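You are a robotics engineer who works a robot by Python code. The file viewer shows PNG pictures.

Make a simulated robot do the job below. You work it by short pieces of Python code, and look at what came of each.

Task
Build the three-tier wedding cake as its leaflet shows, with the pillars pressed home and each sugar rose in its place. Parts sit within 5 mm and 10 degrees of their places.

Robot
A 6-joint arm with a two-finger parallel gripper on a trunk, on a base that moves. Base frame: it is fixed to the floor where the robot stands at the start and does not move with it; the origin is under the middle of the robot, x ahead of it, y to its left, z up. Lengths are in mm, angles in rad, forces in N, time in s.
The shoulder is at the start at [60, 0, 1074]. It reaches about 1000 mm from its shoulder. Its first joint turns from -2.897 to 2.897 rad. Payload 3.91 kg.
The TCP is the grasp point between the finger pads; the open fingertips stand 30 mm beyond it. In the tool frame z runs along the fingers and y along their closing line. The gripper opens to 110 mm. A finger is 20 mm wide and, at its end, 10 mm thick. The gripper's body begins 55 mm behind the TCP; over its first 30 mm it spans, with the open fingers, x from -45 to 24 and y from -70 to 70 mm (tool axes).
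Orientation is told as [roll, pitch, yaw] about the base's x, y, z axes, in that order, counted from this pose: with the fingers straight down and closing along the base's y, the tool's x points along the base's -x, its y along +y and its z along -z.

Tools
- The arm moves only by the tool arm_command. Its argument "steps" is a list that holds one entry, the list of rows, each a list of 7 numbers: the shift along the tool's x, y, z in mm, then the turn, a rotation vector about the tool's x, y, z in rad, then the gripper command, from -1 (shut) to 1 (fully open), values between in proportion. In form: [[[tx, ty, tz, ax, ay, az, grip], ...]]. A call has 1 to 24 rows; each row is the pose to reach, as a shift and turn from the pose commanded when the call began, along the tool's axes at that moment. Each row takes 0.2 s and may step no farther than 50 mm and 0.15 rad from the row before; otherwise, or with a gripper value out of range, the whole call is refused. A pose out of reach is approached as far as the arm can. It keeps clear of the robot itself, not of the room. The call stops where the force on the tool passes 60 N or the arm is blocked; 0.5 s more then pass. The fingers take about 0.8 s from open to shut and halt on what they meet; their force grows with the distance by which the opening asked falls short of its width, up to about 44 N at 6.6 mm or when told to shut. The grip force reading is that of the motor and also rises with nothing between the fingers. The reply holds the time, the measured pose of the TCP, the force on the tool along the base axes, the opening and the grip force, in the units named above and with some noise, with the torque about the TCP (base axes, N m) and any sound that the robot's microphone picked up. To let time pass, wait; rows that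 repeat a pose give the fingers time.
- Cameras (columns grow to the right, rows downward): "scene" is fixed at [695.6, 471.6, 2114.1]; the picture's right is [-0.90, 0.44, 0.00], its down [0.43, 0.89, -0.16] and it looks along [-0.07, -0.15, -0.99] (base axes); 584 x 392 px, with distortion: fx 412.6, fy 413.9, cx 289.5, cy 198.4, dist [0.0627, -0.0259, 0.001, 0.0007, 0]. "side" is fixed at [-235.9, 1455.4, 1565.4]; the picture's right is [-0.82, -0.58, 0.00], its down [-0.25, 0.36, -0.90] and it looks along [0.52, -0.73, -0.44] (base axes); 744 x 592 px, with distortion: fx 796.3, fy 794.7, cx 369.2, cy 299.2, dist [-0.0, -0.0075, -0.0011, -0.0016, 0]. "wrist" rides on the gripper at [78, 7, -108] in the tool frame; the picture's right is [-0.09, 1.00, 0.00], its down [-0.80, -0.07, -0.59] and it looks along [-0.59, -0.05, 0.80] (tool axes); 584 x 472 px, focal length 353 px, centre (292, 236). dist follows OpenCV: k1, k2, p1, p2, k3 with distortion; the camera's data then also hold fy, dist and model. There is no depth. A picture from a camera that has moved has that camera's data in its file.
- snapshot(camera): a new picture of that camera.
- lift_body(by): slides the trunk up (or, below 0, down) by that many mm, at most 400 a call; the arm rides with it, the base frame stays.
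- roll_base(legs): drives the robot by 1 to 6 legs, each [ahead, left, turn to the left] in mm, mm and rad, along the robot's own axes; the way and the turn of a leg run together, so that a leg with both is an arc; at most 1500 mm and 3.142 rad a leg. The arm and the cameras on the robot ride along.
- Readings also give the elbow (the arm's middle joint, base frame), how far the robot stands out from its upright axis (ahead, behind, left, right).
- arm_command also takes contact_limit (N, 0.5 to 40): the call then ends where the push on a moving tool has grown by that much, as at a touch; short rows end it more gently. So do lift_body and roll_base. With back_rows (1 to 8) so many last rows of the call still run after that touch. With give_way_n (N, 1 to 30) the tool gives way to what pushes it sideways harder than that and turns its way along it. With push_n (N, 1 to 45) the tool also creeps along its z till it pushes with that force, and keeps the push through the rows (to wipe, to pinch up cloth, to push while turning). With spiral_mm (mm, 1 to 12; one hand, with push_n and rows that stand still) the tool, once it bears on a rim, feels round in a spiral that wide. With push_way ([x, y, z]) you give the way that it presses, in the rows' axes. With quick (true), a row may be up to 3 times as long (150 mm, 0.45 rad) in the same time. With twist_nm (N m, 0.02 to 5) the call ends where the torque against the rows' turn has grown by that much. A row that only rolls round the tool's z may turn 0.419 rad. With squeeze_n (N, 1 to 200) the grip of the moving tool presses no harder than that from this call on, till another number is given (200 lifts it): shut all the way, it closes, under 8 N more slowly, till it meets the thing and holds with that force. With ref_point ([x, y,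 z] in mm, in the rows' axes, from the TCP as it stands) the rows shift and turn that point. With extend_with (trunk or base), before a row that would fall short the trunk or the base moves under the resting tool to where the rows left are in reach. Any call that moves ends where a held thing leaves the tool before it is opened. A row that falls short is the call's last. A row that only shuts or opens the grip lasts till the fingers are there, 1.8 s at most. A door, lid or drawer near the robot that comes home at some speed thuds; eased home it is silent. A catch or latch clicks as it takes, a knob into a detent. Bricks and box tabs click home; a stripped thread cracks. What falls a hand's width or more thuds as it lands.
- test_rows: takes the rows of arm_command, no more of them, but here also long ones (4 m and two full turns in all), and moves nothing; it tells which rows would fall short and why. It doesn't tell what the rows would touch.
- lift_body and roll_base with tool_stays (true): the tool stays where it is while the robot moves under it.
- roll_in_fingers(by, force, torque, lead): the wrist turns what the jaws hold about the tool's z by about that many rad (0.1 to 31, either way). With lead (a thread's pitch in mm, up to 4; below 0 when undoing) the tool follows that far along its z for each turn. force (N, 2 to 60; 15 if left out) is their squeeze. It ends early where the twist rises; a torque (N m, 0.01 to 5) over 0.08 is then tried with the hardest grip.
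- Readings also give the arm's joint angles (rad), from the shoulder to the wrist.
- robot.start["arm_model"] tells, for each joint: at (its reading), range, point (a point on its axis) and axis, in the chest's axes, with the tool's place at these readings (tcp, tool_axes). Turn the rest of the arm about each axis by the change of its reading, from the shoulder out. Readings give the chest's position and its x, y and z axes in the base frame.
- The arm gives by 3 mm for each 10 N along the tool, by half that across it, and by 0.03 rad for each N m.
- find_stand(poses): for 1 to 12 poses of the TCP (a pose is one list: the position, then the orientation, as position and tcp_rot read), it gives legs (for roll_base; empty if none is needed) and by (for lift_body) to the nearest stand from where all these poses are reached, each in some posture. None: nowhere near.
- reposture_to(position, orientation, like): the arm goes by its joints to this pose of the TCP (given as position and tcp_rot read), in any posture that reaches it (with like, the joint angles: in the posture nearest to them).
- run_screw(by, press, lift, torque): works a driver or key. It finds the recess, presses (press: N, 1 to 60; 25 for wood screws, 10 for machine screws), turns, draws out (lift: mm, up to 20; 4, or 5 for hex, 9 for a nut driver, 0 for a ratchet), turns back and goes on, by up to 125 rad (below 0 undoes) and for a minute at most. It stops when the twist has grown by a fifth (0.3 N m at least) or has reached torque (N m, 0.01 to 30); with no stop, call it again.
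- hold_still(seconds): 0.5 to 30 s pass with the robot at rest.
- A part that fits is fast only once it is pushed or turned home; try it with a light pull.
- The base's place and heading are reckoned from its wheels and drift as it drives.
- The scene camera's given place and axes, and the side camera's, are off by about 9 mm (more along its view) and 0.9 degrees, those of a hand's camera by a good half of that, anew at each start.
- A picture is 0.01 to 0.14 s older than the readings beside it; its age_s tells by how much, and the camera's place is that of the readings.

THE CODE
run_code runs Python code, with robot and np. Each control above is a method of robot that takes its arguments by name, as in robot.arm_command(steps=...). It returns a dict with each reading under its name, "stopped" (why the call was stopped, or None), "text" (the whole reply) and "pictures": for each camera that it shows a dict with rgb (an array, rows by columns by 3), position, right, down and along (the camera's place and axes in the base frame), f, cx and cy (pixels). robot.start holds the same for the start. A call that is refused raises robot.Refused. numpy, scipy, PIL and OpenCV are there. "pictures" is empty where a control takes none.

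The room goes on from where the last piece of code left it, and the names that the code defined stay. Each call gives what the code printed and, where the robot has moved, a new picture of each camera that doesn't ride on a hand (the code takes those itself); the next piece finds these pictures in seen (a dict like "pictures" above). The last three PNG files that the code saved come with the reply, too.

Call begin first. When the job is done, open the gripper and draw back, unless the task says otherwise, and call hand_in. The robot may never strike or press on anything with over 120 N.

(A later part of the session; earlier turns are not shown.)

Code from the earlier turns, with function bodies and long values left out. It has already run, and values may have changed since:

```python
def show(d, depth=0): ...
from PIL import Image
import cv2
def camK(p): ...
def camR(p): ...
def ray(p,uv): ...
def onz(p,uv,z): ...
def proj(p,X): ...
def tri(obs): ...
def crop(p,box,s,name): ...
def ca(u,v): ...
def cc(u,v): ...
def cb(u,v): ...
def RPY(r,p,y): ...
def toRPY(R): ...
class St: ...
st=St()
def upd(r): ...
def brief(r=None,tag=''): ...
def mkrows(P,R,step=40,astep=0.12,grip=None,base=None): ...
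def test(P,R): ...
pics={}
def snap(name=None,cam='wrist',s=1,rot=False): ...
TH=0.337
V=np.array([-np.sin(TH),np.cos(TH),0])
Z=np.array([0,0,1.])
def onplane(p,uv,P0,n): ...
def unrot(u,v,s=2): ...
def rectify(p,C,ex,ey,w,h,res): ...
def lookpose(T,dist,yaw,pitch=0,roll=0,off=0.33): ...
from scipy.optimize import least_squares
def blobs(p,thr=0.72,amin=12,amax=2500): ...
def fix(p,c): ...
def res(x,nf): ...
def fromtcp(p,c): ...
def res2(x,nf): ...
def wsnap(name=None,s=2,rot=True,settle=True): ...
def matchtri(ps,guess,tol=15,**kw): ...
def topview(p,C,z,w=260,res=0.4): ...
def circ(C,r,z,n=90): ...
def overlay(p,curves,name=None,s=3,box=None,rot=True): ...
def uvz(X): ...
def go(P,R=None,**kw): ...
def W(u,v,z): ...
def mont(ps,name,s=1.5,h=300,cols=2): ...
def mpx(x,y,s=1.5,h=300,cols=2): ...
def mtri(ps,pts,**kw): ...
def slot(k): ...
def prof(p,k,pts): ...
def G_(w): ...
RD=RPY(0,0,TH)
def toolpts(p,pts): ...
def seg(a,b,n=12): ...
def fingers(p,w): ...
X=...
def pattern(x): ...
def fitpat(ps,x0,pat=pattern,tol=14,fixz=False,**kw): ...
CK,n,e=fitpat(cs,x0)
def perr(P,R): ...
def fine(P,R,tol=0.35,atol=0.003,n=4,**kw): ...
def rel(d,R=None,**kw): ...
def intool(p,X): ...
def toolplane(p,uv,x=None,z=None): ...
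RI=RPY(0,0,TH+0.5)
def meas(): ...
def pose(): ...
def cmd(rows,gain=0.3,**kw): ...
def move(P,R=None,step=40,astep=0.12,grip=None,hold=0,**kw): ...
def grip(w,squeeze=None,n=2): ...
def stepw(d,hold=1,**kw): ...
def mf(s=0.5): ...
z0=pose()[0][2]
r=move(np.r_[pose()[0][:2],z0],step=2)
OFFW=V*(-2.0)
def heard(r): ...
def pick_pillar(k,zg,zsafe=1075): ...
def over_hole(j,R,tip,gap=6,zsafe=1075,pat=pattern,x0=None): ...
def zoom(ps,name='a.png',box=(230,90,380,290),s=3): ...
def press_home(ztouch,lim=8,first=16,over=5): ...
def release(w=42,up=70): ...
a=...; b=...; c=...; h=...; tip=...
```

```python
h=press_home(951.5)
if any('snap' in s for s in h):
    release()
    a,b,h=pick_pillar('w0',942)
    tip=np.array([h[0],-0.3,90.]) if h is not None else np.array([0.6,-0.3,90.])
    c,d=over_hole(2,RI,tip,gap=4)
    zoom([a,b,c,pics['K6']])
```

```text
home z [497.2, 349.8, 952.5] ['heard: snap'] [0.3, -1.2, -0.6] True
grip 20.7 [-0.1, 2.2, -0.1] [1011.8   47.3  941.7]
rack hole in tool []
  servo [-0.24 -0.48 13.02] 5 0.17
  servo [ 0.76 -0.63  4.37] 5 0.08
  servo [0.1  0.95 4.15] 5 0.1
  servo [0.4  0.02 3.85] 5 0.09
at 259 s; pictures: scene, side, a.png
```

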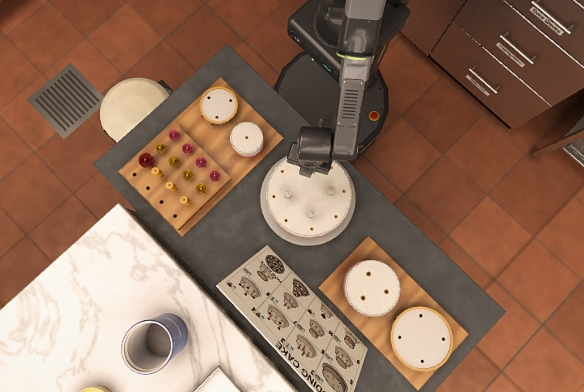

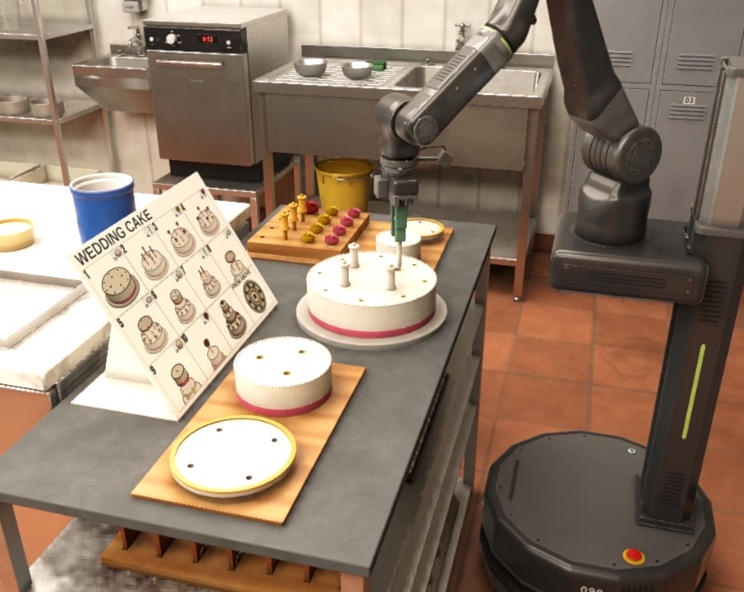

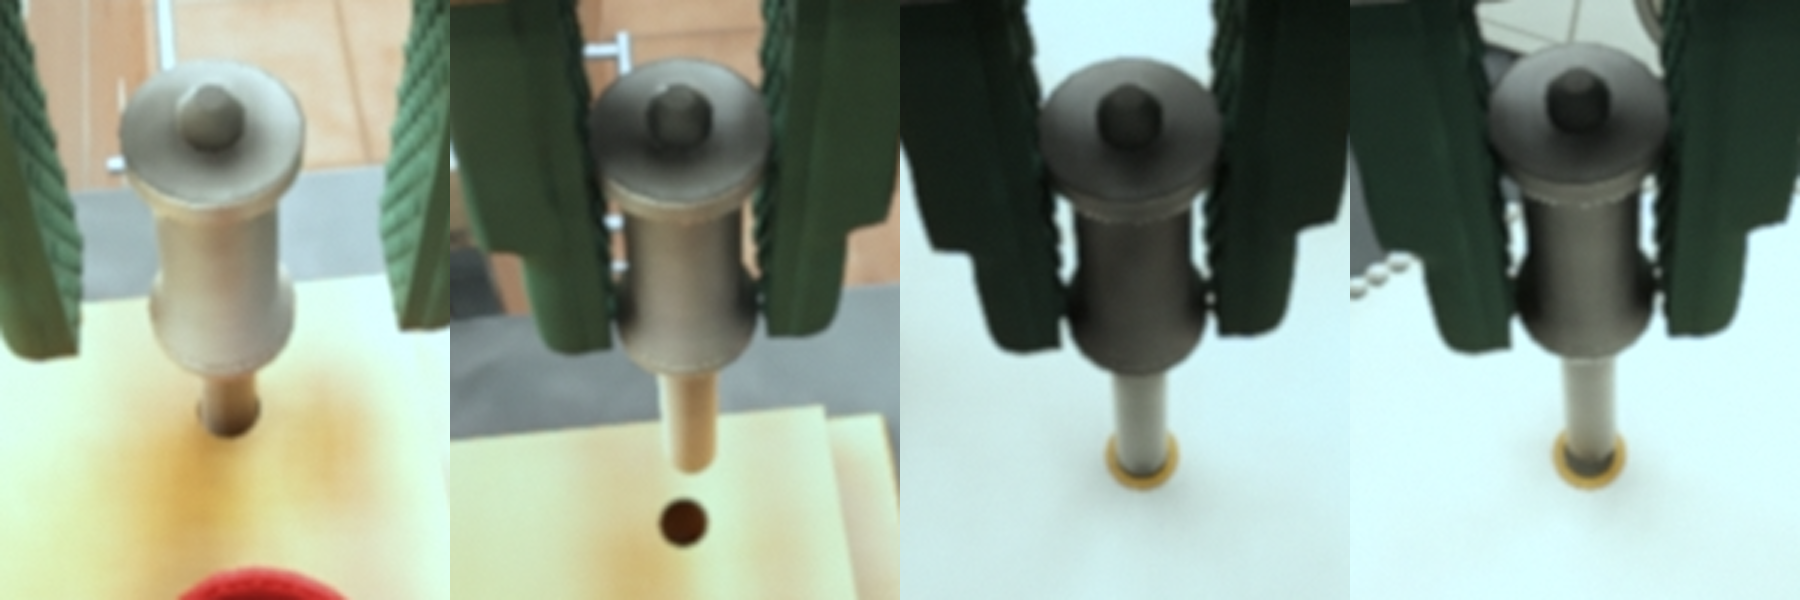

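```python
def servo(j,tip,pat=pattern,x0=None,n=5,tol=0.55):
    x0=CK if x0 is None else x0
    for k in range(n):
        b=wsnap();x,m,e=fitpat([b],x0,pat=pat,tol=6);d=intool(b,pat(x)[j])-tip
        print('  servo',d.round(2),m,round(e,2))
        if np.linalg.norm(d[:2])<tol or k==n-1: break
        rel(pose()[1]@np.r_[d[:2]*0.8,0],hold=1)
    return b,d
c,d=servo(2,np.array([3.3,-0.3,90]))
zoom([c,pics['K6']])
h=press_home(951.5)
if any('snap' in s for s in h):
    release(up=90)
    t=slot('y3')+OFFW
    go(W(800,-60,1040),RD);go(t+Z*950,RD,grip=G_(56));a=wsnap('K8')
```

```text
servo [-2.32  0.01  3.81] 5 0.1
  servo [-0.34  0.15  4.12] 5 0.09
home z [535.5, 272.3, 949.3] ['heard: snap'] [1.0, 3.5, 1.0] True
at 273 s; pictures: scene, side, a.png, K8.png
```

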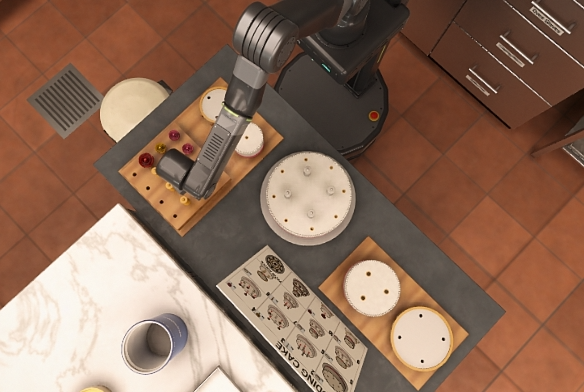

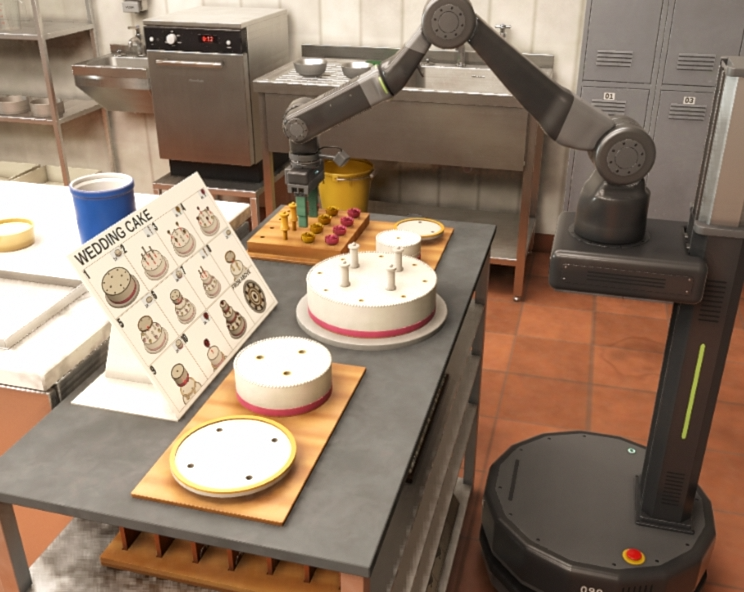

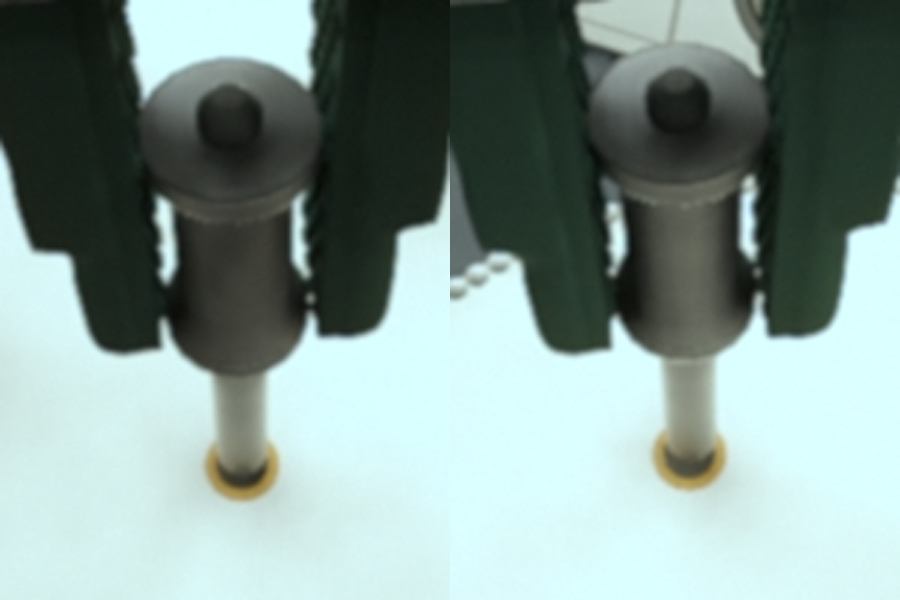

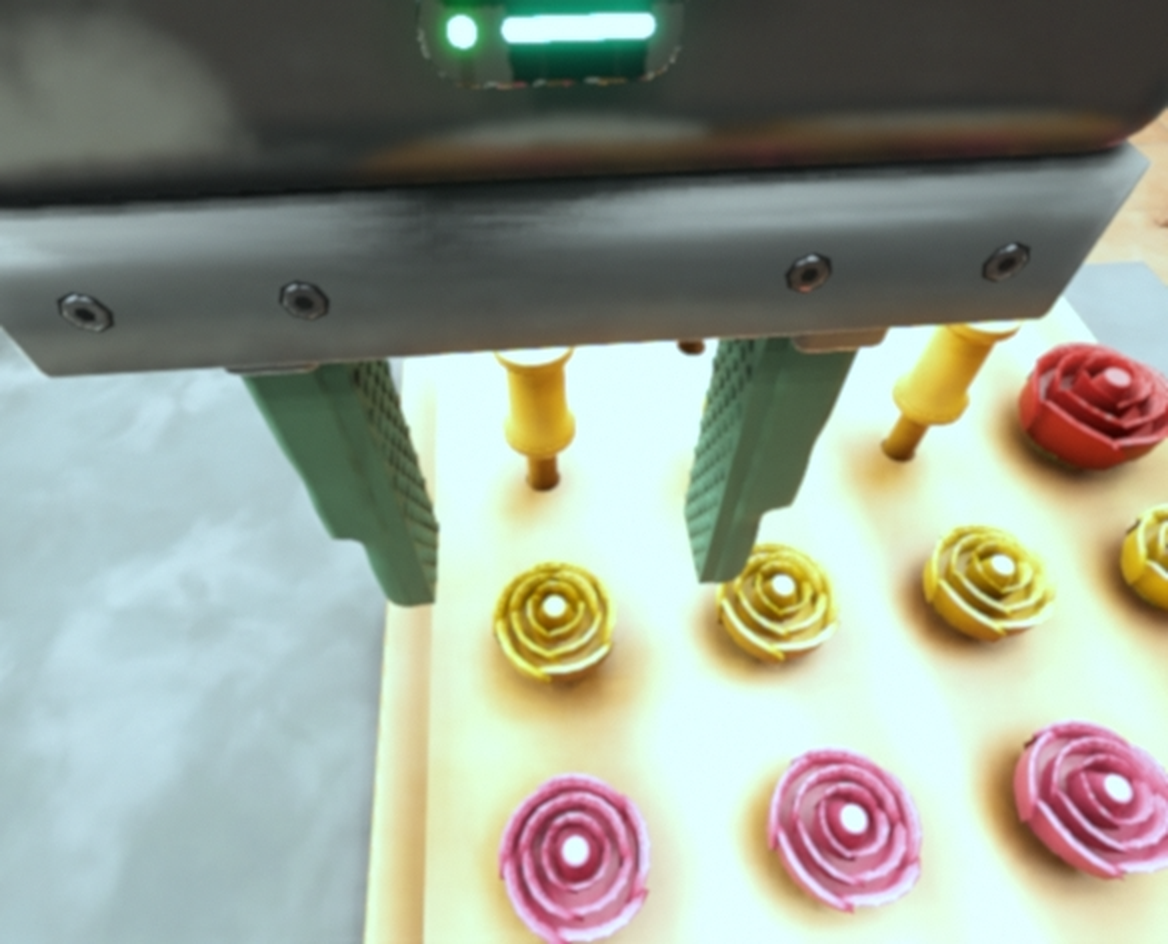

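```python
def heart(p,X,rad=9,r=4.5):
    uv=proj(p,X)[0];im=p['rgb'].astype(float).min(2) if True else None
    s=4;u0,v0=int(uv[0])-25,int(uv[1])-25
    sub=cv2.resize(im[v0:v0+51,u0:u0+51],None,fx=s,fy=s,interpolation=cv2.INTER_CUBIC)
    r=2.6*p['f']/np.linalg.norm(X-p['position'])
    yy,xx=np.mgrid[-50:51,-50:51];d=np.hypot(xx,yy)/s
    k1=(d<r)*1.;k2=((d>r+1)&(d<r*1.9))*1.
    sc=cv2.filter2D(sub,-1,k1/k1.sum()-k2/k2.sum())
    yy,xx=np.mgrid[:51*s,:51*s];px=(xx+.5)/s-.5+u0;py=(yy+.5)/s-.5+v0
    sc[np.hypot(px-uv[0],py-uv[1])>rad]=-1e9
    i=np.unravel_index(sc.argmax(),sc.shape);return np.array([px[i],py[i]]),sc.max()
K8=pics['K8'];ZH=894.5
for k in ['y3','y2','y1','p3','p2','p1']:
    uv,sc=heart(K8,slot(k)+OFFW+Z*ZH);print(k,uv,round(sc),uvz(onz(K8,uv,ZH)),uvz(slot(k)))
uv,sc=heart(K8,slot('y3')+OFFW+Z*ZH);X=onz(K8,uv,ZH);d=intool(K8,X);print(d)
rel(pose()[1]@np.r_[d[:2]-[0,-0.3],0],grip=G_(46))
r=move(np.r_[pose()[0][:2],908],RD,step=15,contact_limit=4);brief(r)
a=wsnap();uv2,sc=heart(a,X);print(tri([(K8,uv),(a,uv2)]),intool(a,onz(a,uv2,ZH)))
zoom([K8,a])
```

```text
y3 [306.125 168.375] 196 [ 851.  -110.5  894.5] [ 849.8 -110.7    0. ]
y2 [191.875 178.875] 183 [ 852.8 -171.3  894.5] [ 852.3 -171.4    0. ]
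y1 [ 82.125 189.125] 147 [ 854.7 -232.1  894.5] [ 854.7 -232.1    0. ]
p3 [295.875  45.875] 128 [ 794.1 -112.2  894.5] [ 793.4 -113.     0. ]
p2 [156.125  61.375] 120 [ 795.7 -173.1  894.5] [ 795.9 -173.7    0. ]
Traceback (most recent call last):
  File "code34", line 15, in <module>
    uv,sc=heart(K8,slot(k)+OFFW+Z*ZH);print(k,uv,round(sc),uvz(onz(K8,uv,ZH)),uvz(slot(k)))
          ~~~~~^^^^^^^^^^^^^^^^^^^^^^
  File "code34", line 5, in heart
    sub=cv2.resize(im[v0:v0+51,u0:u0+51],None,fx=s,fy=s,interpolation=cv2.INTER_CUBIC)
cv2.error: OpenCV(4.12.0) /io/opencv/modules/imgproc/src/resize.cpp:4208: error: (-215:Assertion failed) !ssize.empty() in function 'resize'
at 273 s; pictures: none, as the robot has not moved
```

```python
uv,sc=heart(K8,slot('y3')+OFFW+Z*ZH);X=onz(K8,uv,ZH);d=intool(K8,X);print(d)
rel(pose()[1]@np.r_[d[:2]-[0,-0.3],0],grip=G_(46))
r=move(np.r_[pose()[0][:2],908],RD,step=15,contact_limit=4);brief(r)
a=wsnap();uv2,sc=heart(a,X);print(tri([(K8,uv),(a,uv2)]),intool(a,onz(a,uv2,ZH)))
r=grip(0,squeeze=6,n=3);brief(r);print(mf(1.0),st.r['gripper_width'],st.r['grip_force'])
b=wsnap()
zoom([K8,a,b])
```

```text
[-0.7052098   2.895594   55.73680029]
 t 276.7 pos [839.7, 176.5, 908.1] rot [0.0, 0.003, 0.335] F [0.8, -0.5, -1.0] T [0.01, 0.01, -0.01] w 46.0 gf 0.1 stop None
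     ["joints allow a turn about the tool's z of: [2.793, -3.142]"]
(array([836.73608863, 175.42303849, 901.10258969]), [array([-1.1, -0.1]), array([1.3, 0.2])]) [-0.8350546  -1.09851362 13.52925324]
 t 279.4 pos [840.9, 176.8, 906.9] rot [0.002, 0.003, 0.337] F [0.3, -1.1, 2.2] T [-0.01, -0.03, 0.0] w 31.2 gf 5.2 stop None
     ['mean force: [0.16, -0.12, 0.44]', "joints allow a turn about the tool's z of: [2.793, -3.142]"]
[ 1.2  -0.17  2.1 ] 31.3 5.4
at 281 s; pictures: scene, side, a.png
```

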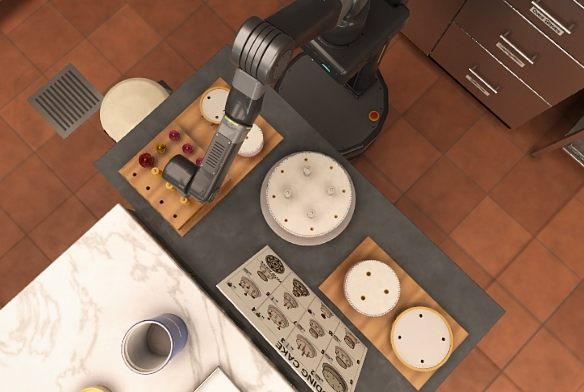

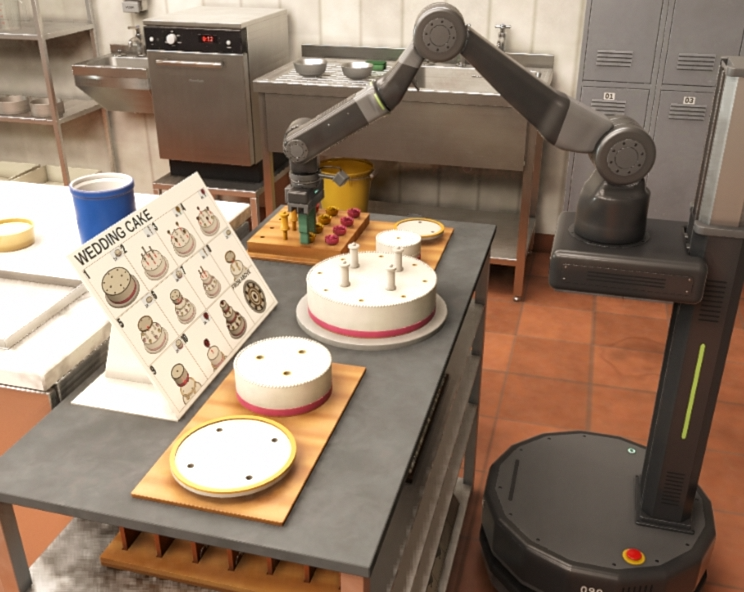

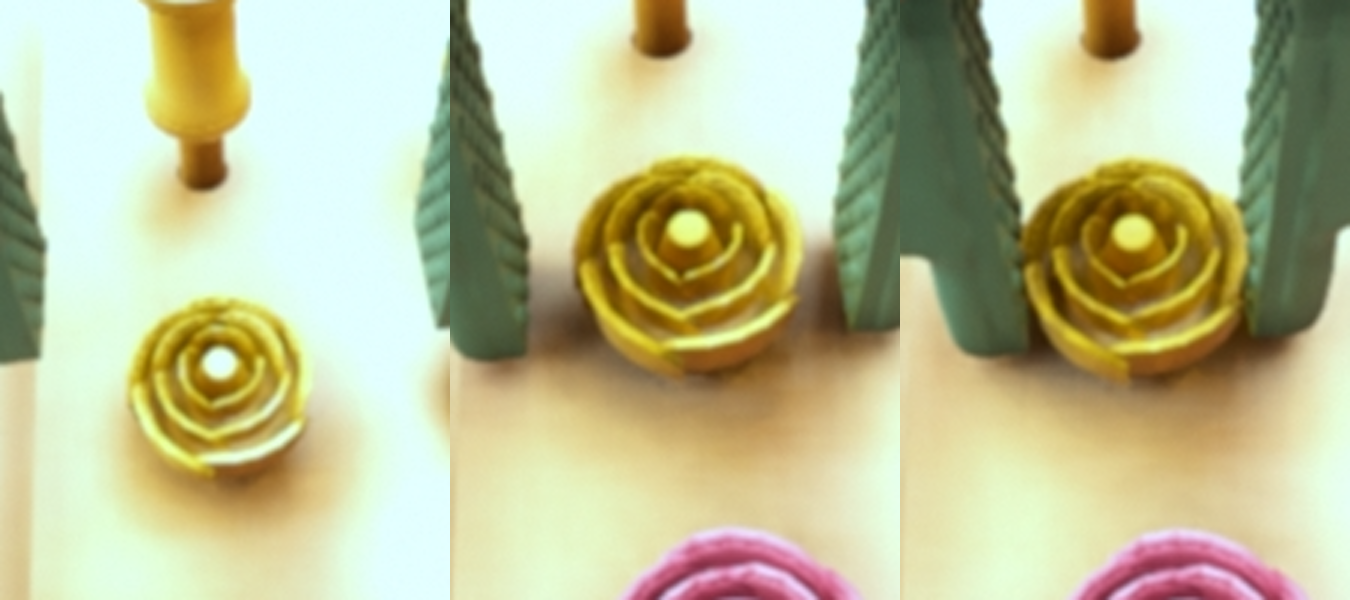

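```python
zg=pose()[0][2]
r=rel([0,0,10],step=4,contact_limit=5);brief(r);c=wsnap()
r=rel([0,0,45],step=10,contact_limit=5);brief(r);d=wsnap()
hs=[(intool(d,onz(d,q[:2],874)).round(2),q) for q in blobs(d,thr=0.6)];print([h for h in hs if np.linalg.norm(h[0][:2])<12])
uv3,sc=heart(d,toolpts(d,[0,0,13])[0]);print(uv3,sc,toolplane(d,uv3,z=zg-ZH))
zoom([b,c,d])
sd=snap(cam='side');uv=proj(sd,pose()[0])[0];crop(sd,(int(uv[0])-40,int(uv[1])-30,int(uv[0])+40,int(uv[1])+60),9,'b.png')
```

```text
t 281.9 pos [839.5, 177.9, 918.9] rot [-0.004, 0.006, 0.336] F [1.1, -1.3, -1.5] T [-0.07, -0.03, -0.04] w 31.3 gf 5.8 stop None
     ["joints allow a turn about the tool's z of: [2.793, -3.142]"]
 t 284.7 pos [840.0, 178.4, 963.4] rot [0.001, 0.004, 0.336] F [-0.4, -1.0, 0.2] T [0.01, 0.02, 0.02] w 31.3 gf 5.4 stop None
     ["joints allow a turn about the tool's z of: [2.793, -3.142]"]
[(array([ 2.000e-02, -1.800e+00,  8.933e+01]), (np.float64(296.40719910011245), np.float64(142.61381970110878), np.float64(113.97435897435898)))]
Traceback (most recent call last):
  File "code36", line 6, in <module>
    uv3,sc=heart(d,toolpts(d,[0,0,13])[0]);print(uv3,sc,toolplane(d,uv3,z=zg-ZH))
           ~~~~~^^^^^^^^^^^^^^^^^^^^^^^^^^
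  File "code34", line 5, in heart
    sub=cv2.resize(im[v0:v0+51,u0:u0+51],None,fx=s,fy=s,interpolation=cv2.INTER_CUBIC)
cv2.error: OpenCV(4.12.0) /io/opencv/modules/imgproc/src/resize.cpp:4208: error: (-215:Assertion failed) !ssize.empty() in function 'resize'
at 285 s; pictures: scene, side
```

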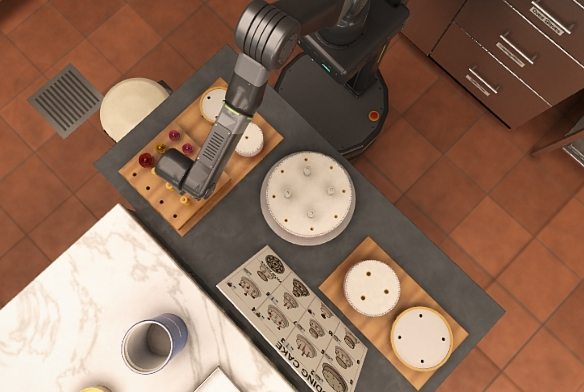

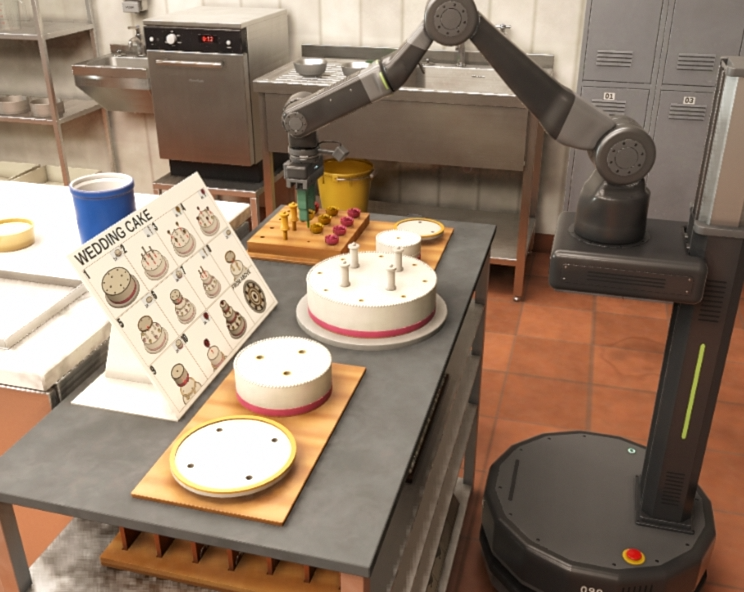

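```python
uv3,sc=heart(d,toolpts(d,[[0,0,13]])[0]);print(uv3,sc,toolplane(d,uv3,z=zg-ZH))
zoom([b,c,d])
brief(go(W(800,-60,1040),RD))
go(W(700,60,1040),RPY(0,0,TH+2.0)) 
e=wsnap()
sd=snap(cam='side');uv=proj(sd,pose()[0])[0];crop(sd,(int(uv[0])-40,int(uv[1])-30,int(uv[0])+40,int(uv[1])+60),9,'b.png')
zoom([b,c,d,e])
```

```text
[302.125 211.375] 101.70812192981032 [ 0.22830531 -0.08148275 13.53      ]
 t 286.3 pos [774.1, 205.9, 1038.4] rot [0.002, -0.001, 0.337] F [0.5, -0.7, 0.2] T [-0.03, 0.01, -0.01] w 31.3 gf 5.6 stop None
     ["joints allow a turn about the tool's z of: [2.618, -3.316]"]
at 291 s; pictures: scene, side, b.png, a.png
```

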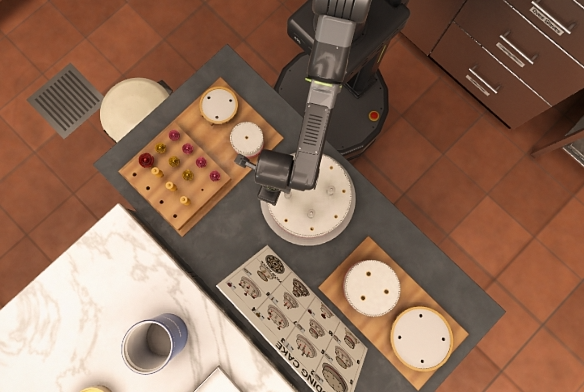

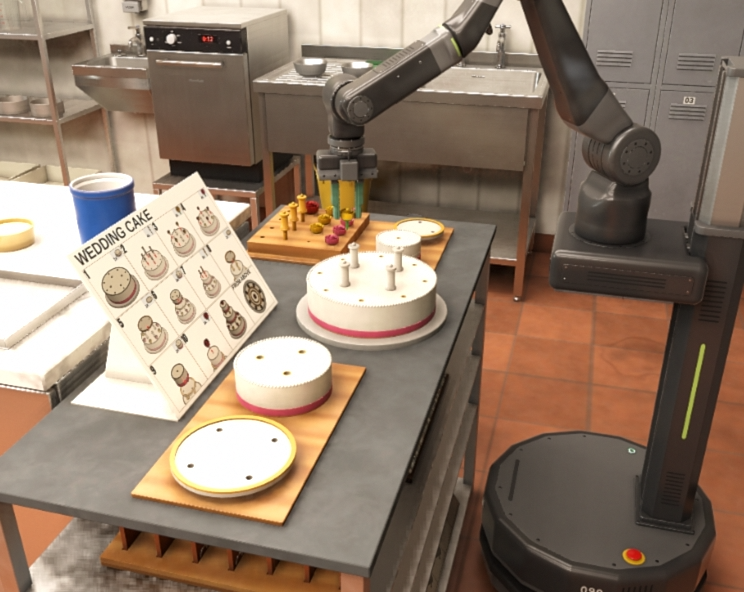

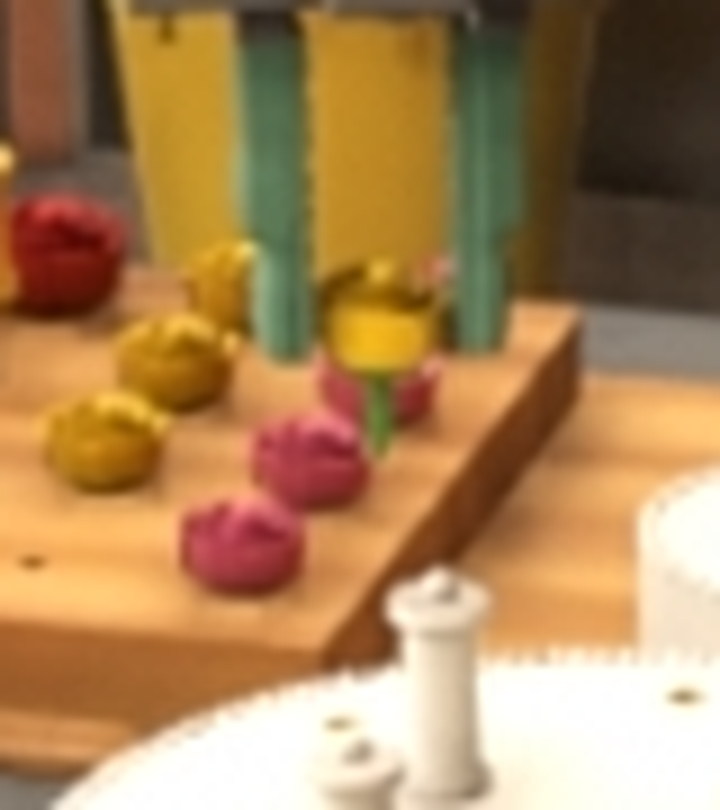

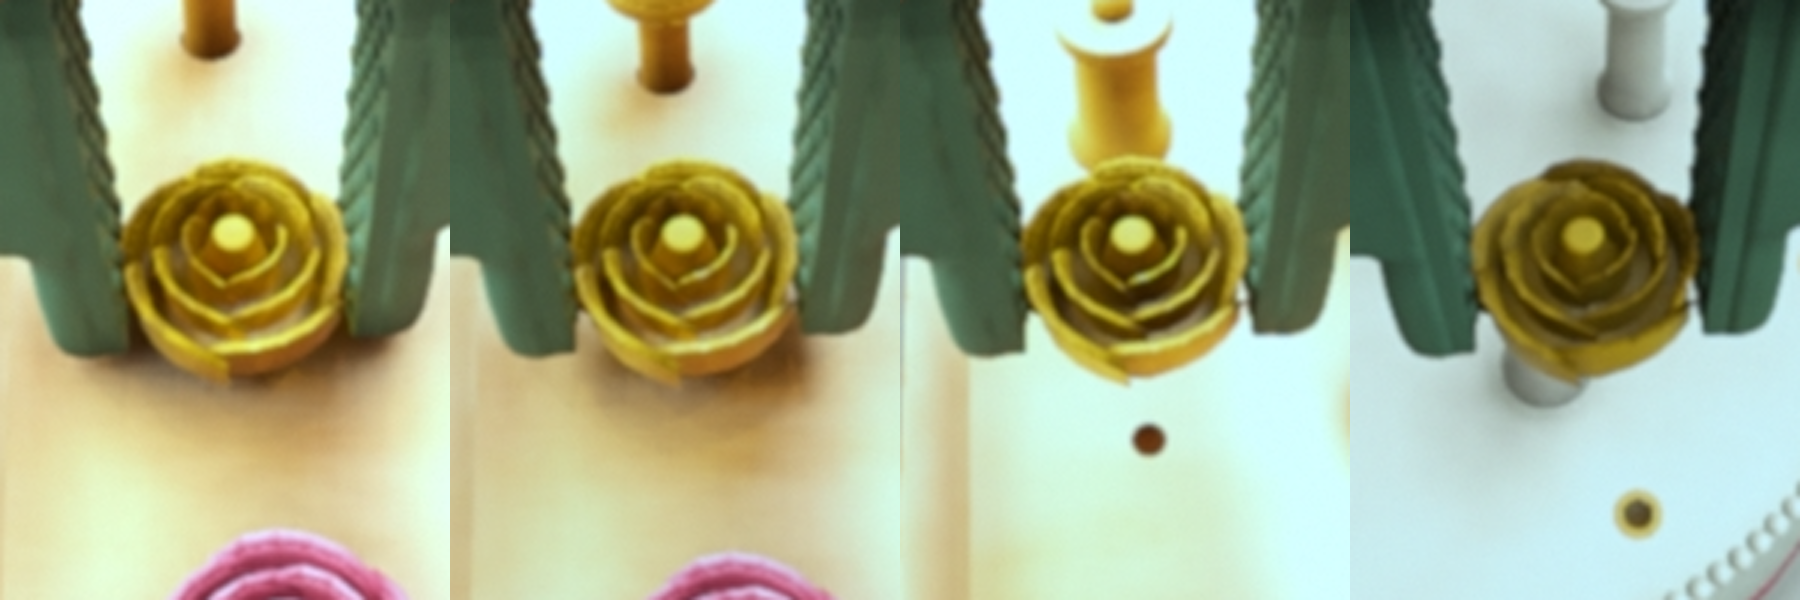

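```python
def fit1(p,x0,pat=pattern,tol=6,bl=None,**kw):
    bl=blobs(p,**kw) if bl is None else bl;X=pat(x0);ob=[]
    for (u,v,a) in bl:
        d=np.linalg.norm(X-onz(p,(u,v),x0[2]),axis=1)
        if d.min()<tol: ob.append((d.argmin(),np.array([u,v])))
    if not ob: return np.array(x0),[],0
    def f(y):
        X=pat(y);return np.r_[np.concatenate([proj(p,X[j])[0]-uv for j,uv in ob])/0.2,(y[2]-x0[2])/0.7,(y[3]-x0[3])/0.003]
    s=least_squares(f,x0,loss='soft_l1');return s.x,[int(j) for j,_ in ob],np.sqrt(np.mean(s.fun**2))*0.2
filled=set()
def servo(j,tip,pat=pattern,x0=None,n=5,tol=0.5,name=None):
    x0=CK if x0 is None else x0
    for k in range(n):
        b=wsnap();bl=[q for q in blobs(b) if not any(np.linalg.norm(onz(b,q[:2],x0[2])-pat(x0)[i])<25 for i in filled)] if pat is pattern else blobs(b)
        x,m,e=fit1(b,x0,pat,bl=bl);d=intool(b,pat(x)[j])-tip
        print('  servo',d.round(2),m,round(e,2))
        if np.linalg.norm(d[:2])<tol or k==n-1 or not m: break
        rel(pose()[1]@np.r_[d[:2]*0.8,0],hold=1)
    return b,d
filled|={0,1,2,3}
CK=np.array([555.6,326.6,920.6,1.232])
def rose_over(j,yaw,tip):
    R=RPY(0,0,yaw);t=pattern(CK)[j]-R@tip
    p=pose()[0];go(np.r_[p[:2],max(p[2],1045)]);go(np.r_[t[:2],1045],R);go(t+Z*22,R,step=25,hold=1)
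    b,d=servo(j,tip)
    rel(-Z*(d[2]-4),step=6,hold=1)
    c,d=servo(j,tip,tol=0.7,n=3)
    return b,c,d
tip=np.array([0.2,-0.4,56])
b,c,d=rose_over(5,np.radians(115.5),tip)
zoom([b,c]);mont([b,c],'b.png')
```

```text
servo [-2.01 -0.8  21.77] [6, 4] 0.06
  servo [-0.37 -0.42 21.72] [6, 4] 0.05
  servo [ 0.65 -0.78 22.67] [6, 4, 5] 0.09
  servo [ 0.13  0.12 22.58] [6, 4, 5] 0.09
  servo [ 1.08 -0.86  3.96] [6, 4] 0.06
  servo [0.57 0.07 3.93] [6, 4] 0.07
at 300 s; pictures: scene, side, a.png, b.png
```

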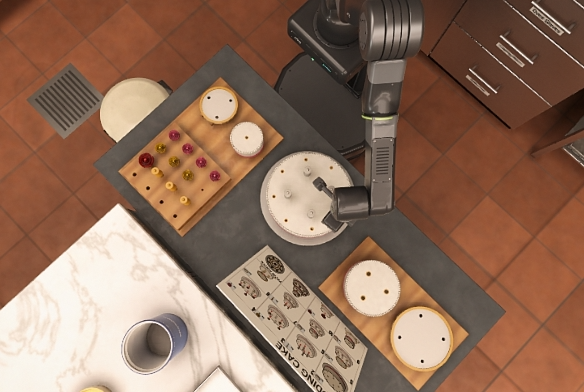

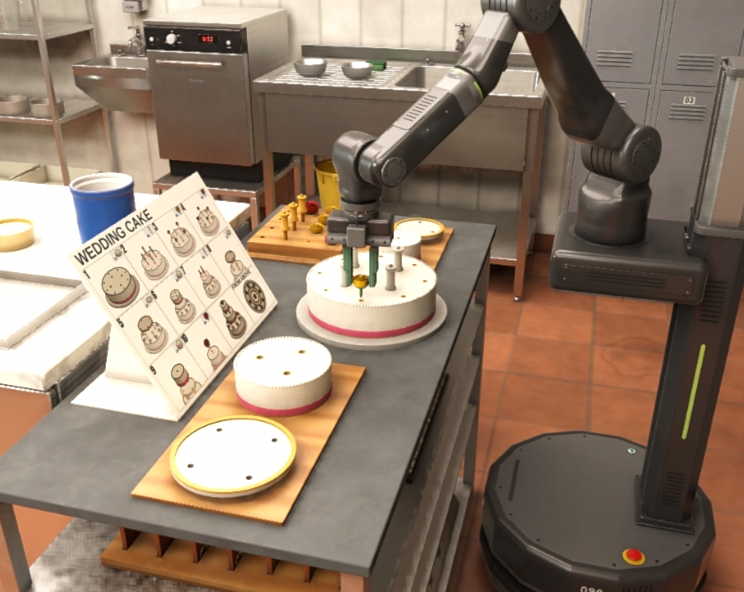

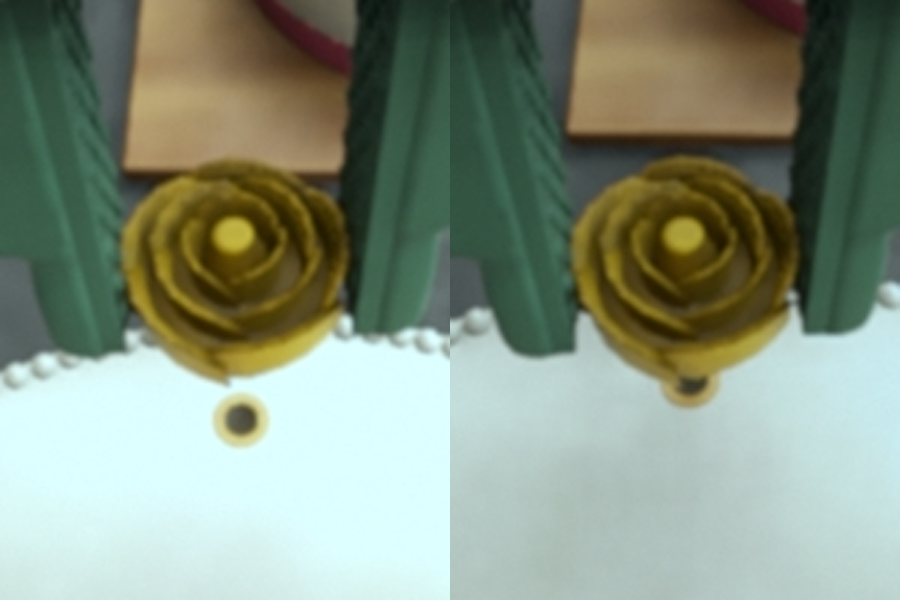

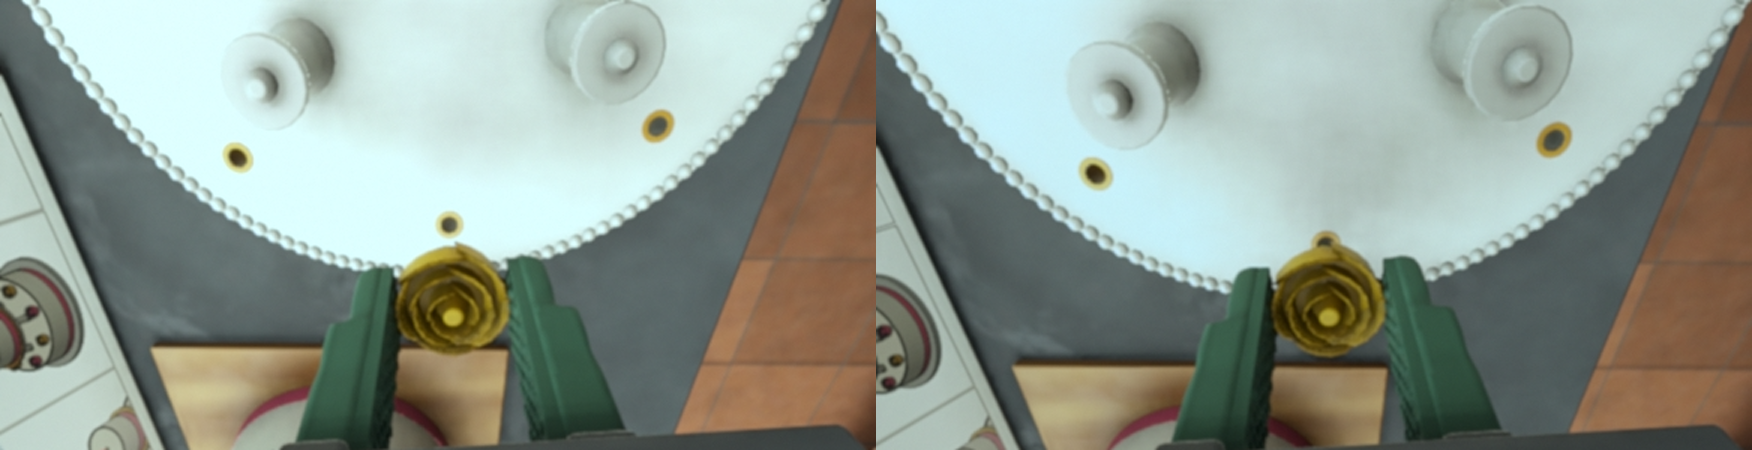

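```python
r=rel([0,0,-14],step=1.5,contact_limit=2.5);brief(r)
if not r['stopped']:
    r=move(np.r_[pose()[0][:2],951],step=1.2,contact_limit=3);brief(r)
print(mf());e=wsnap();zoom([c,e])
```

```text
t 302.1 pos [511.3, 420.8, 965.9] rot [0.002, -0.003, 2.018] F [-1.3, -0.3, 0.3] T [0.03, 0.03, -0.02] w 31.3 gf 5.7 stop None
     ["joints allow a turn about the tool's z of: [3.665, -2.094]"]
 t 305.0 pos [511.2, 421.7, 951.1] rot [0.0, -0.001, 2.018] F [0.2, 0.0, 1.9] T [-0.03, 0.01, -0.03] w 31.3 gf 6.2 stop None
     ["joints allow a turn about the tool's z of: [3.665, -2.094]"]
[-0.46  0.2   2.46]
at 306 s; pictures: scene, side, a.png
```

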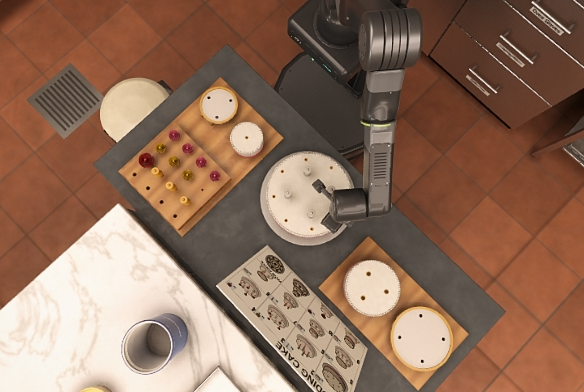

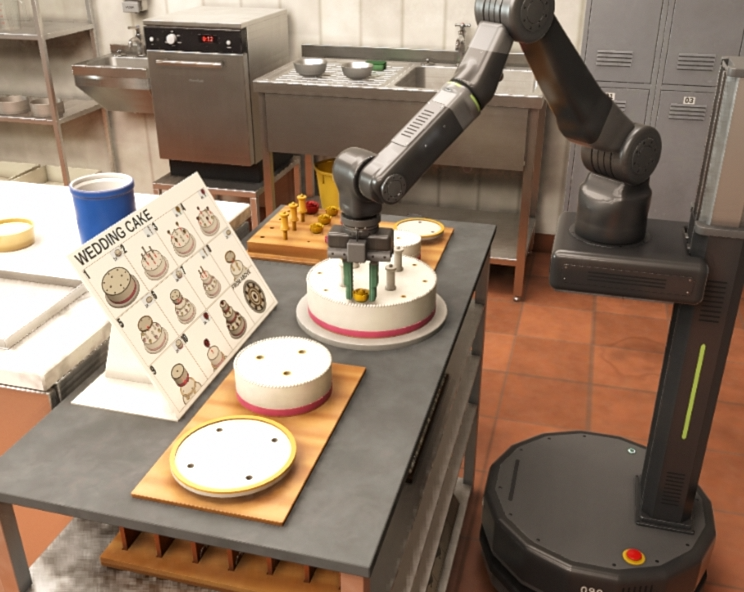

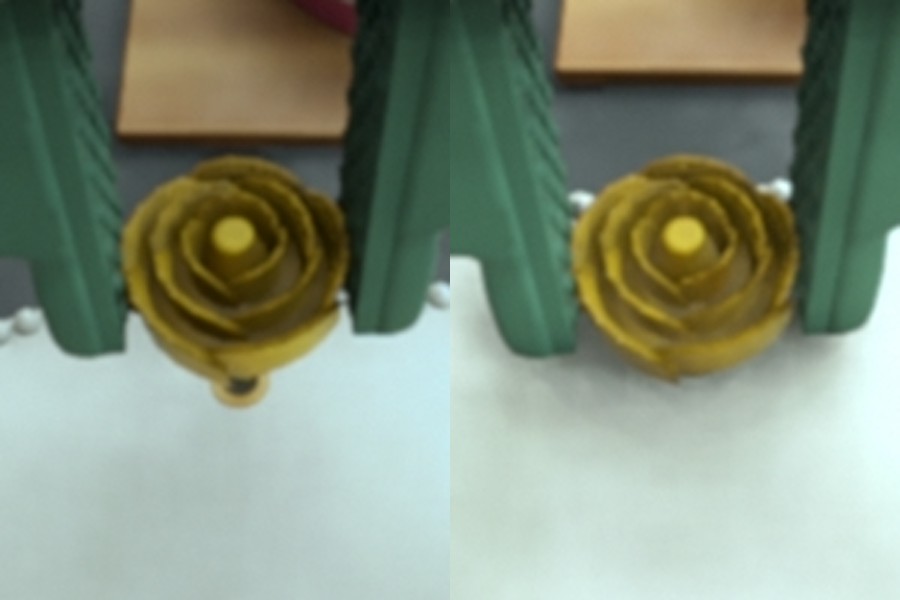

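```python
r=rel([0,0,-2.5],step=0.6,contact_limit=3);brief(r);print(mf(),st.r['position'])
e=wsnap()
release(w=46,up=25);f=wsnap()
x,m,_=fit1(f,CK);h=pattern(x)[5];uv,sc=heart(f,h+Z*20);X=onplane(f,uv,h,f['tcp'][1][:,0]);print(m,(X-h).round(1),sc)
zoom([e,f])
sd=snap(cam='side');uv=proj(sd,h)[0];crop(sd,(int(uv[0])-50,int(uv[1])-60,int(uv[0])+50,int(uv[1])+30),9,'b.png')
```

```text
t 307.7 pos [511.2, 421.1, 952.4] rot [0.0, -0.003, 2.018] F [-0.3, 0.4, -0.6] T [-0.01, 0.04, 0.0] w 31.2 gf 6.1 stop stopped in row 5: the force on the tool changed by as much as was asked; the commanded pose now lies on the row's line, as far along as the tool got
     ["joints allow a turn about the tool's z of: [3.665, -2.094]", "stopped in row 5: the force on the tool changed by as much as was asked; the commanded pose now lies on the row's line, as far along as the tool got"]
[0.08 0.48 0.03] [511.1, 421.0, 952.4]
[0, 6, 4] [-0.1 -0.1 20.6] 61.64419927812194
at 311 s; pictures: scene, side, a.png, b.png
```

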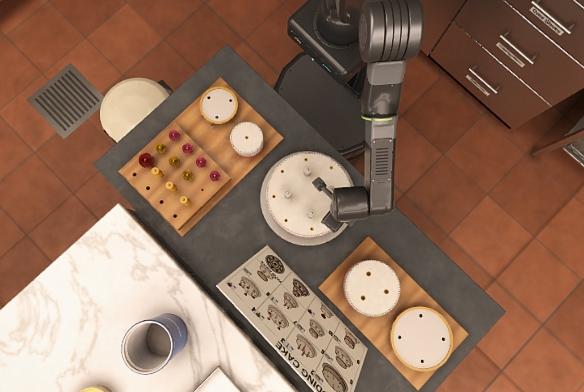

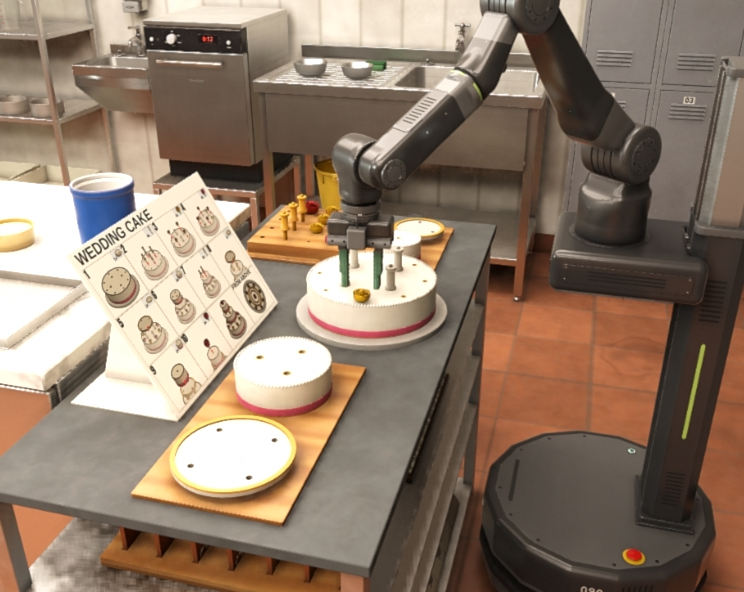

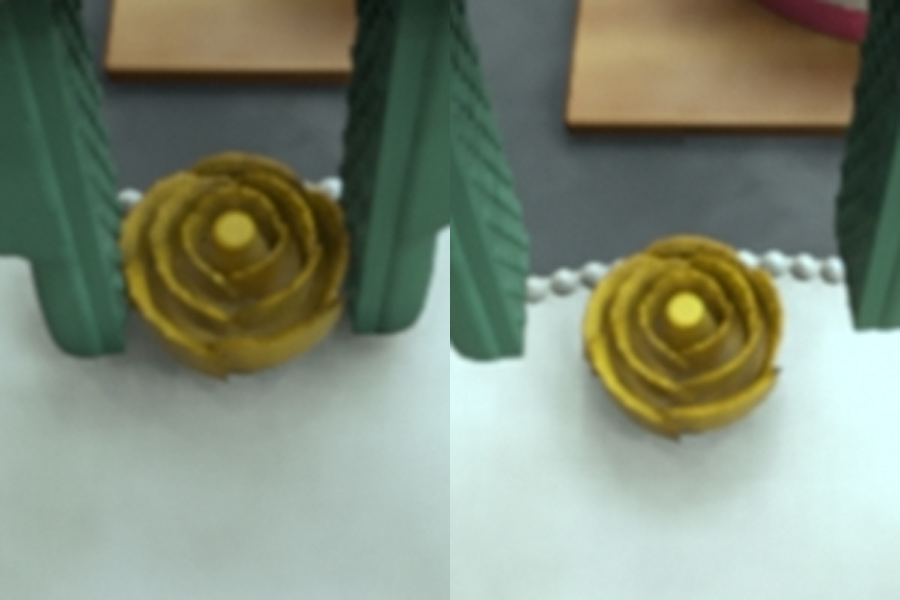

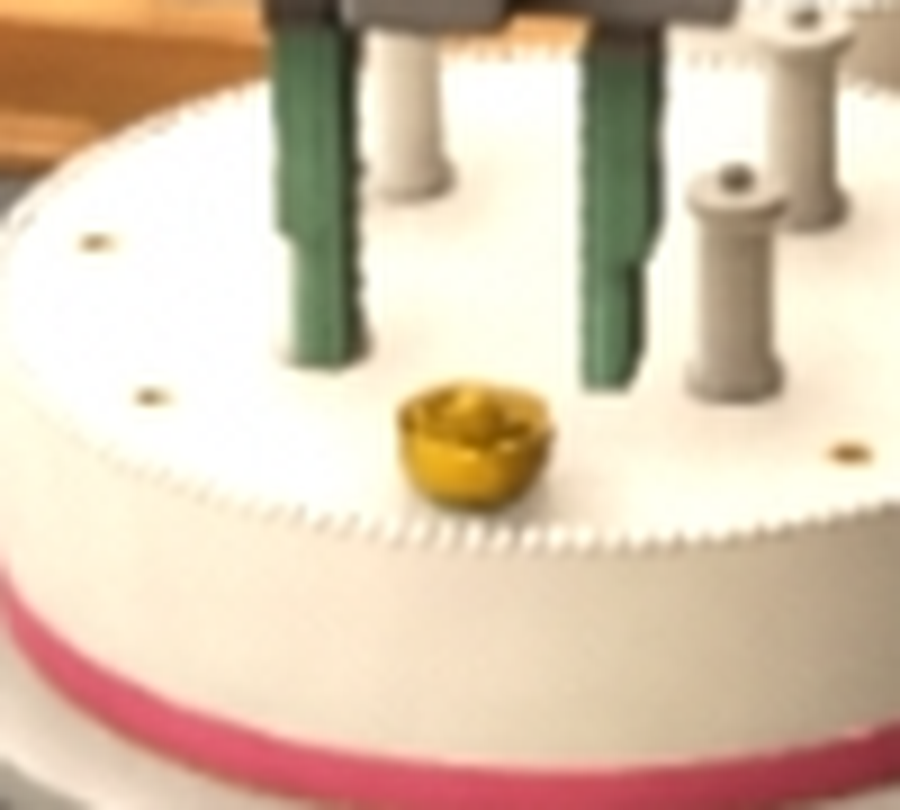

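```python
def pick_rose(k,zg=908.3,zh=ZH,w=46,sq=6):
    t=slot(k)+OFFW
    p=pose()[0];go(np.r_[p[:2],max(p[2],1030)])
    go(np.r_[t[:2],1030],RD,grip=G_(w));go(t+Z*(zg+42),RD,hold=1)
    a=wsnap();uv,sc=heart(a,t+Z*zh);X=onz(a,uv,zh);d=intool(a,X)
    assert sc>40 and np.linalg.norm(d[:2])<6,(sc,d)
    P=pose()[0]+pose()[1]@np.r_[d[:2]-[0,-0.3],0]
    r=move(np.r_[P[:2],zg+14],RD,step=15,contact_limit=4)
    if r['stopped']: brief(r);raise RuntimeError('touch')
    a=wsnap();uv,sc=heart(a,X);d=intool(a,onz(a,uv,zh))
    P=pose()[0]+pose()[1]@np.r_[(d[:2]-[0,-0.3])*0.8,0]
    r=move(np.r_[P[:2],zg],RD,step=7,contact_limit=4)
    if r['stopped']: brief(r);raise RuntimeError('touch')
    a=wsnap();uv,sc=heart(a,X);d0=intool(a,onz(a,uv,zh))
    r=grip(0,squeeze=sq,n=3);f=mf(0.6);z0=pose()[0][2]
    r=rel([0,0,10],step=4,contact_limit=5)
    if r['stopped']: brief(r);raise RuntimeError('stuck')
    r=rel([0,0,45],step=10,contact_limit=5)
    if r['stopped']: brief(r);raise RuntimeError('stuck')
    b=wsnap();uv,sc=heart(b,toolpts(b,[[0,0,z0-zh]])[0]);hp=toolplane(b,uv,z=z0-zh)
    hs=[intool(b,onz(b,q[:2],874)).round(1) for q in blobs(b,thr=0.6)];hs=[h for h in hs if np.linalg.norm(h[:2])<6]
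    print(k,'w',st.r['gripper_width'],'F',f,'before',d0.round(1),'heart',hp.round(1),round(sc),'rack hole',hs)
    assert st.r['gripper_width']>20
    return a,b,hp,d0
def seat_rose(j,ztop=920.6,pat=pattern,x0=None,hh=20.5,w=46):
    x0=CK if x0 is None else x0
    r=rel([0,0,-14],step=1.5,contact_limit=2.5)
    if r['stopped']: brief(r);raise RuntimeError('rim')
    r=move(np.r_[pose()[0][:2],ztop+28],step=1.2,contact_limit=3.5);print('  seat',r['position'],r['force'],bool(r['stopped']),heard(r))
    if r['position'][2]>ztop+38: raise RuntimeError('high')
    release(w=w,up=25);f=wsnap()
    bl=[q for q in blobs(f) if not any(np.linalg.norm(onz(f,q[:2],x0[2])-pat(x0)[i])<25 for i in filled|{j})]
    x,m,_=fit1(f,x0,pat,bl=bl);h=pat(x)[j];uv,sc=heart(f,h+Z*hh);X=onplane(f,uv,h,f['tcp'][1][:,0]);print('  check',m,(X-h).round(1),round(sc))
    filled.add(j);return f
filled.add(5)
ims=[]
for k,j,yaw in [('y2',11,25.5),('y1',7,25.5),('y0',9,-64.5+180)]:
    a,b,hp,d0=pick_rose(k)
    tip=np.array([(hp[0]+d0[0])/2,-0.4,56])
    b2,c,d=rose_over(j,np.radians(yaw),tip)
    f=seat_rose(j);ims+=[b,f]
zoom(ims,s=2)
```

```text
y2 w 31.4 F [-0.18  0.14 -0.25] before [-0.4 -0.1 13.5] heart [-1.2 -0.2 13.5] 81 rack hole [array([-0.3, -0.3, 88.8])]
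  servo [ 0.96  1.04 20.67] [4, 10, 11] 0.13
  servo [ 6.30e-01 -1.00e-02  2.06e+01] [4, 10, 11] 0.11
  servo [-0.46 -0.42 20.55] [4, 10] 0.08
  servo [-0.27  0.75 20.51] [4, 10] 0.06
  servo [ 0.29  0.25 21.29] [4, 10, 11] 0.07
  servo [ 0.69 -0.07  3.85] [4, 10] 0.08
  seat [646.9, 372.2, 952.5] [-0.3, -1.2, -1.2] True []
  check [4, 10] [-0.2  0.3 20.9] 39
y1 w 31.1 F [ 0.11 -0.29  0.02] before [ 0.2 -0.5 13.5] heart [ 0.9 -0.3 13.5] 85 rack hole [array([ 1.5, -0.4, 88.4])]
  servo [ 0.7   1.09 20.59] [6, 8, 9] 0.28
  servo [ 0.67  0.61 20.79] [6, 8, 9] 0.19
  servo [-0.08 -0.7  20.14] [6, 8, 9] 0.19
  servo [-0.36  0.13 20.76] [6, 8, 9] 0.17
  servo [-0.15  1.49  3.7 ] [6, 8] 0.04
  servo [-0.06 -0.21  4.01] [6, 8] 0.01
 t 374.9 pos [461.3, 284.7, 974.3] rot [-0.001, 0.001, 0.449] F [-0.2, 0.1, -0.7] T [0.03, 0.0, 0.02] w 31.1 gf 5.7 stop stopped in row 7: the force on the tool changed by as much as was asked; the commanded pose now lies on the row's line, as far along as the tool got
     ["joints allow a turn about the tool's z of: [2.094, -3.665]", "stopped in row 7: the force on the tool changed by as much as was asked; the commanded pose now lies on the row's line, as far along as the tool got"]
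Traceback (most recent call last):
  File "code41", line 42, in <module>
    f=seat_rose(j);ims+=[b,f]
  File "code41", line 29, in seat_rose
    if r['stopped']: brief(r);raise RuntimeError('rim')
                              ^^^^^^^^^^^^^^^^^^^^^^^^^
RuntimeError: rim
at 375 s; pictures: scene, side
```

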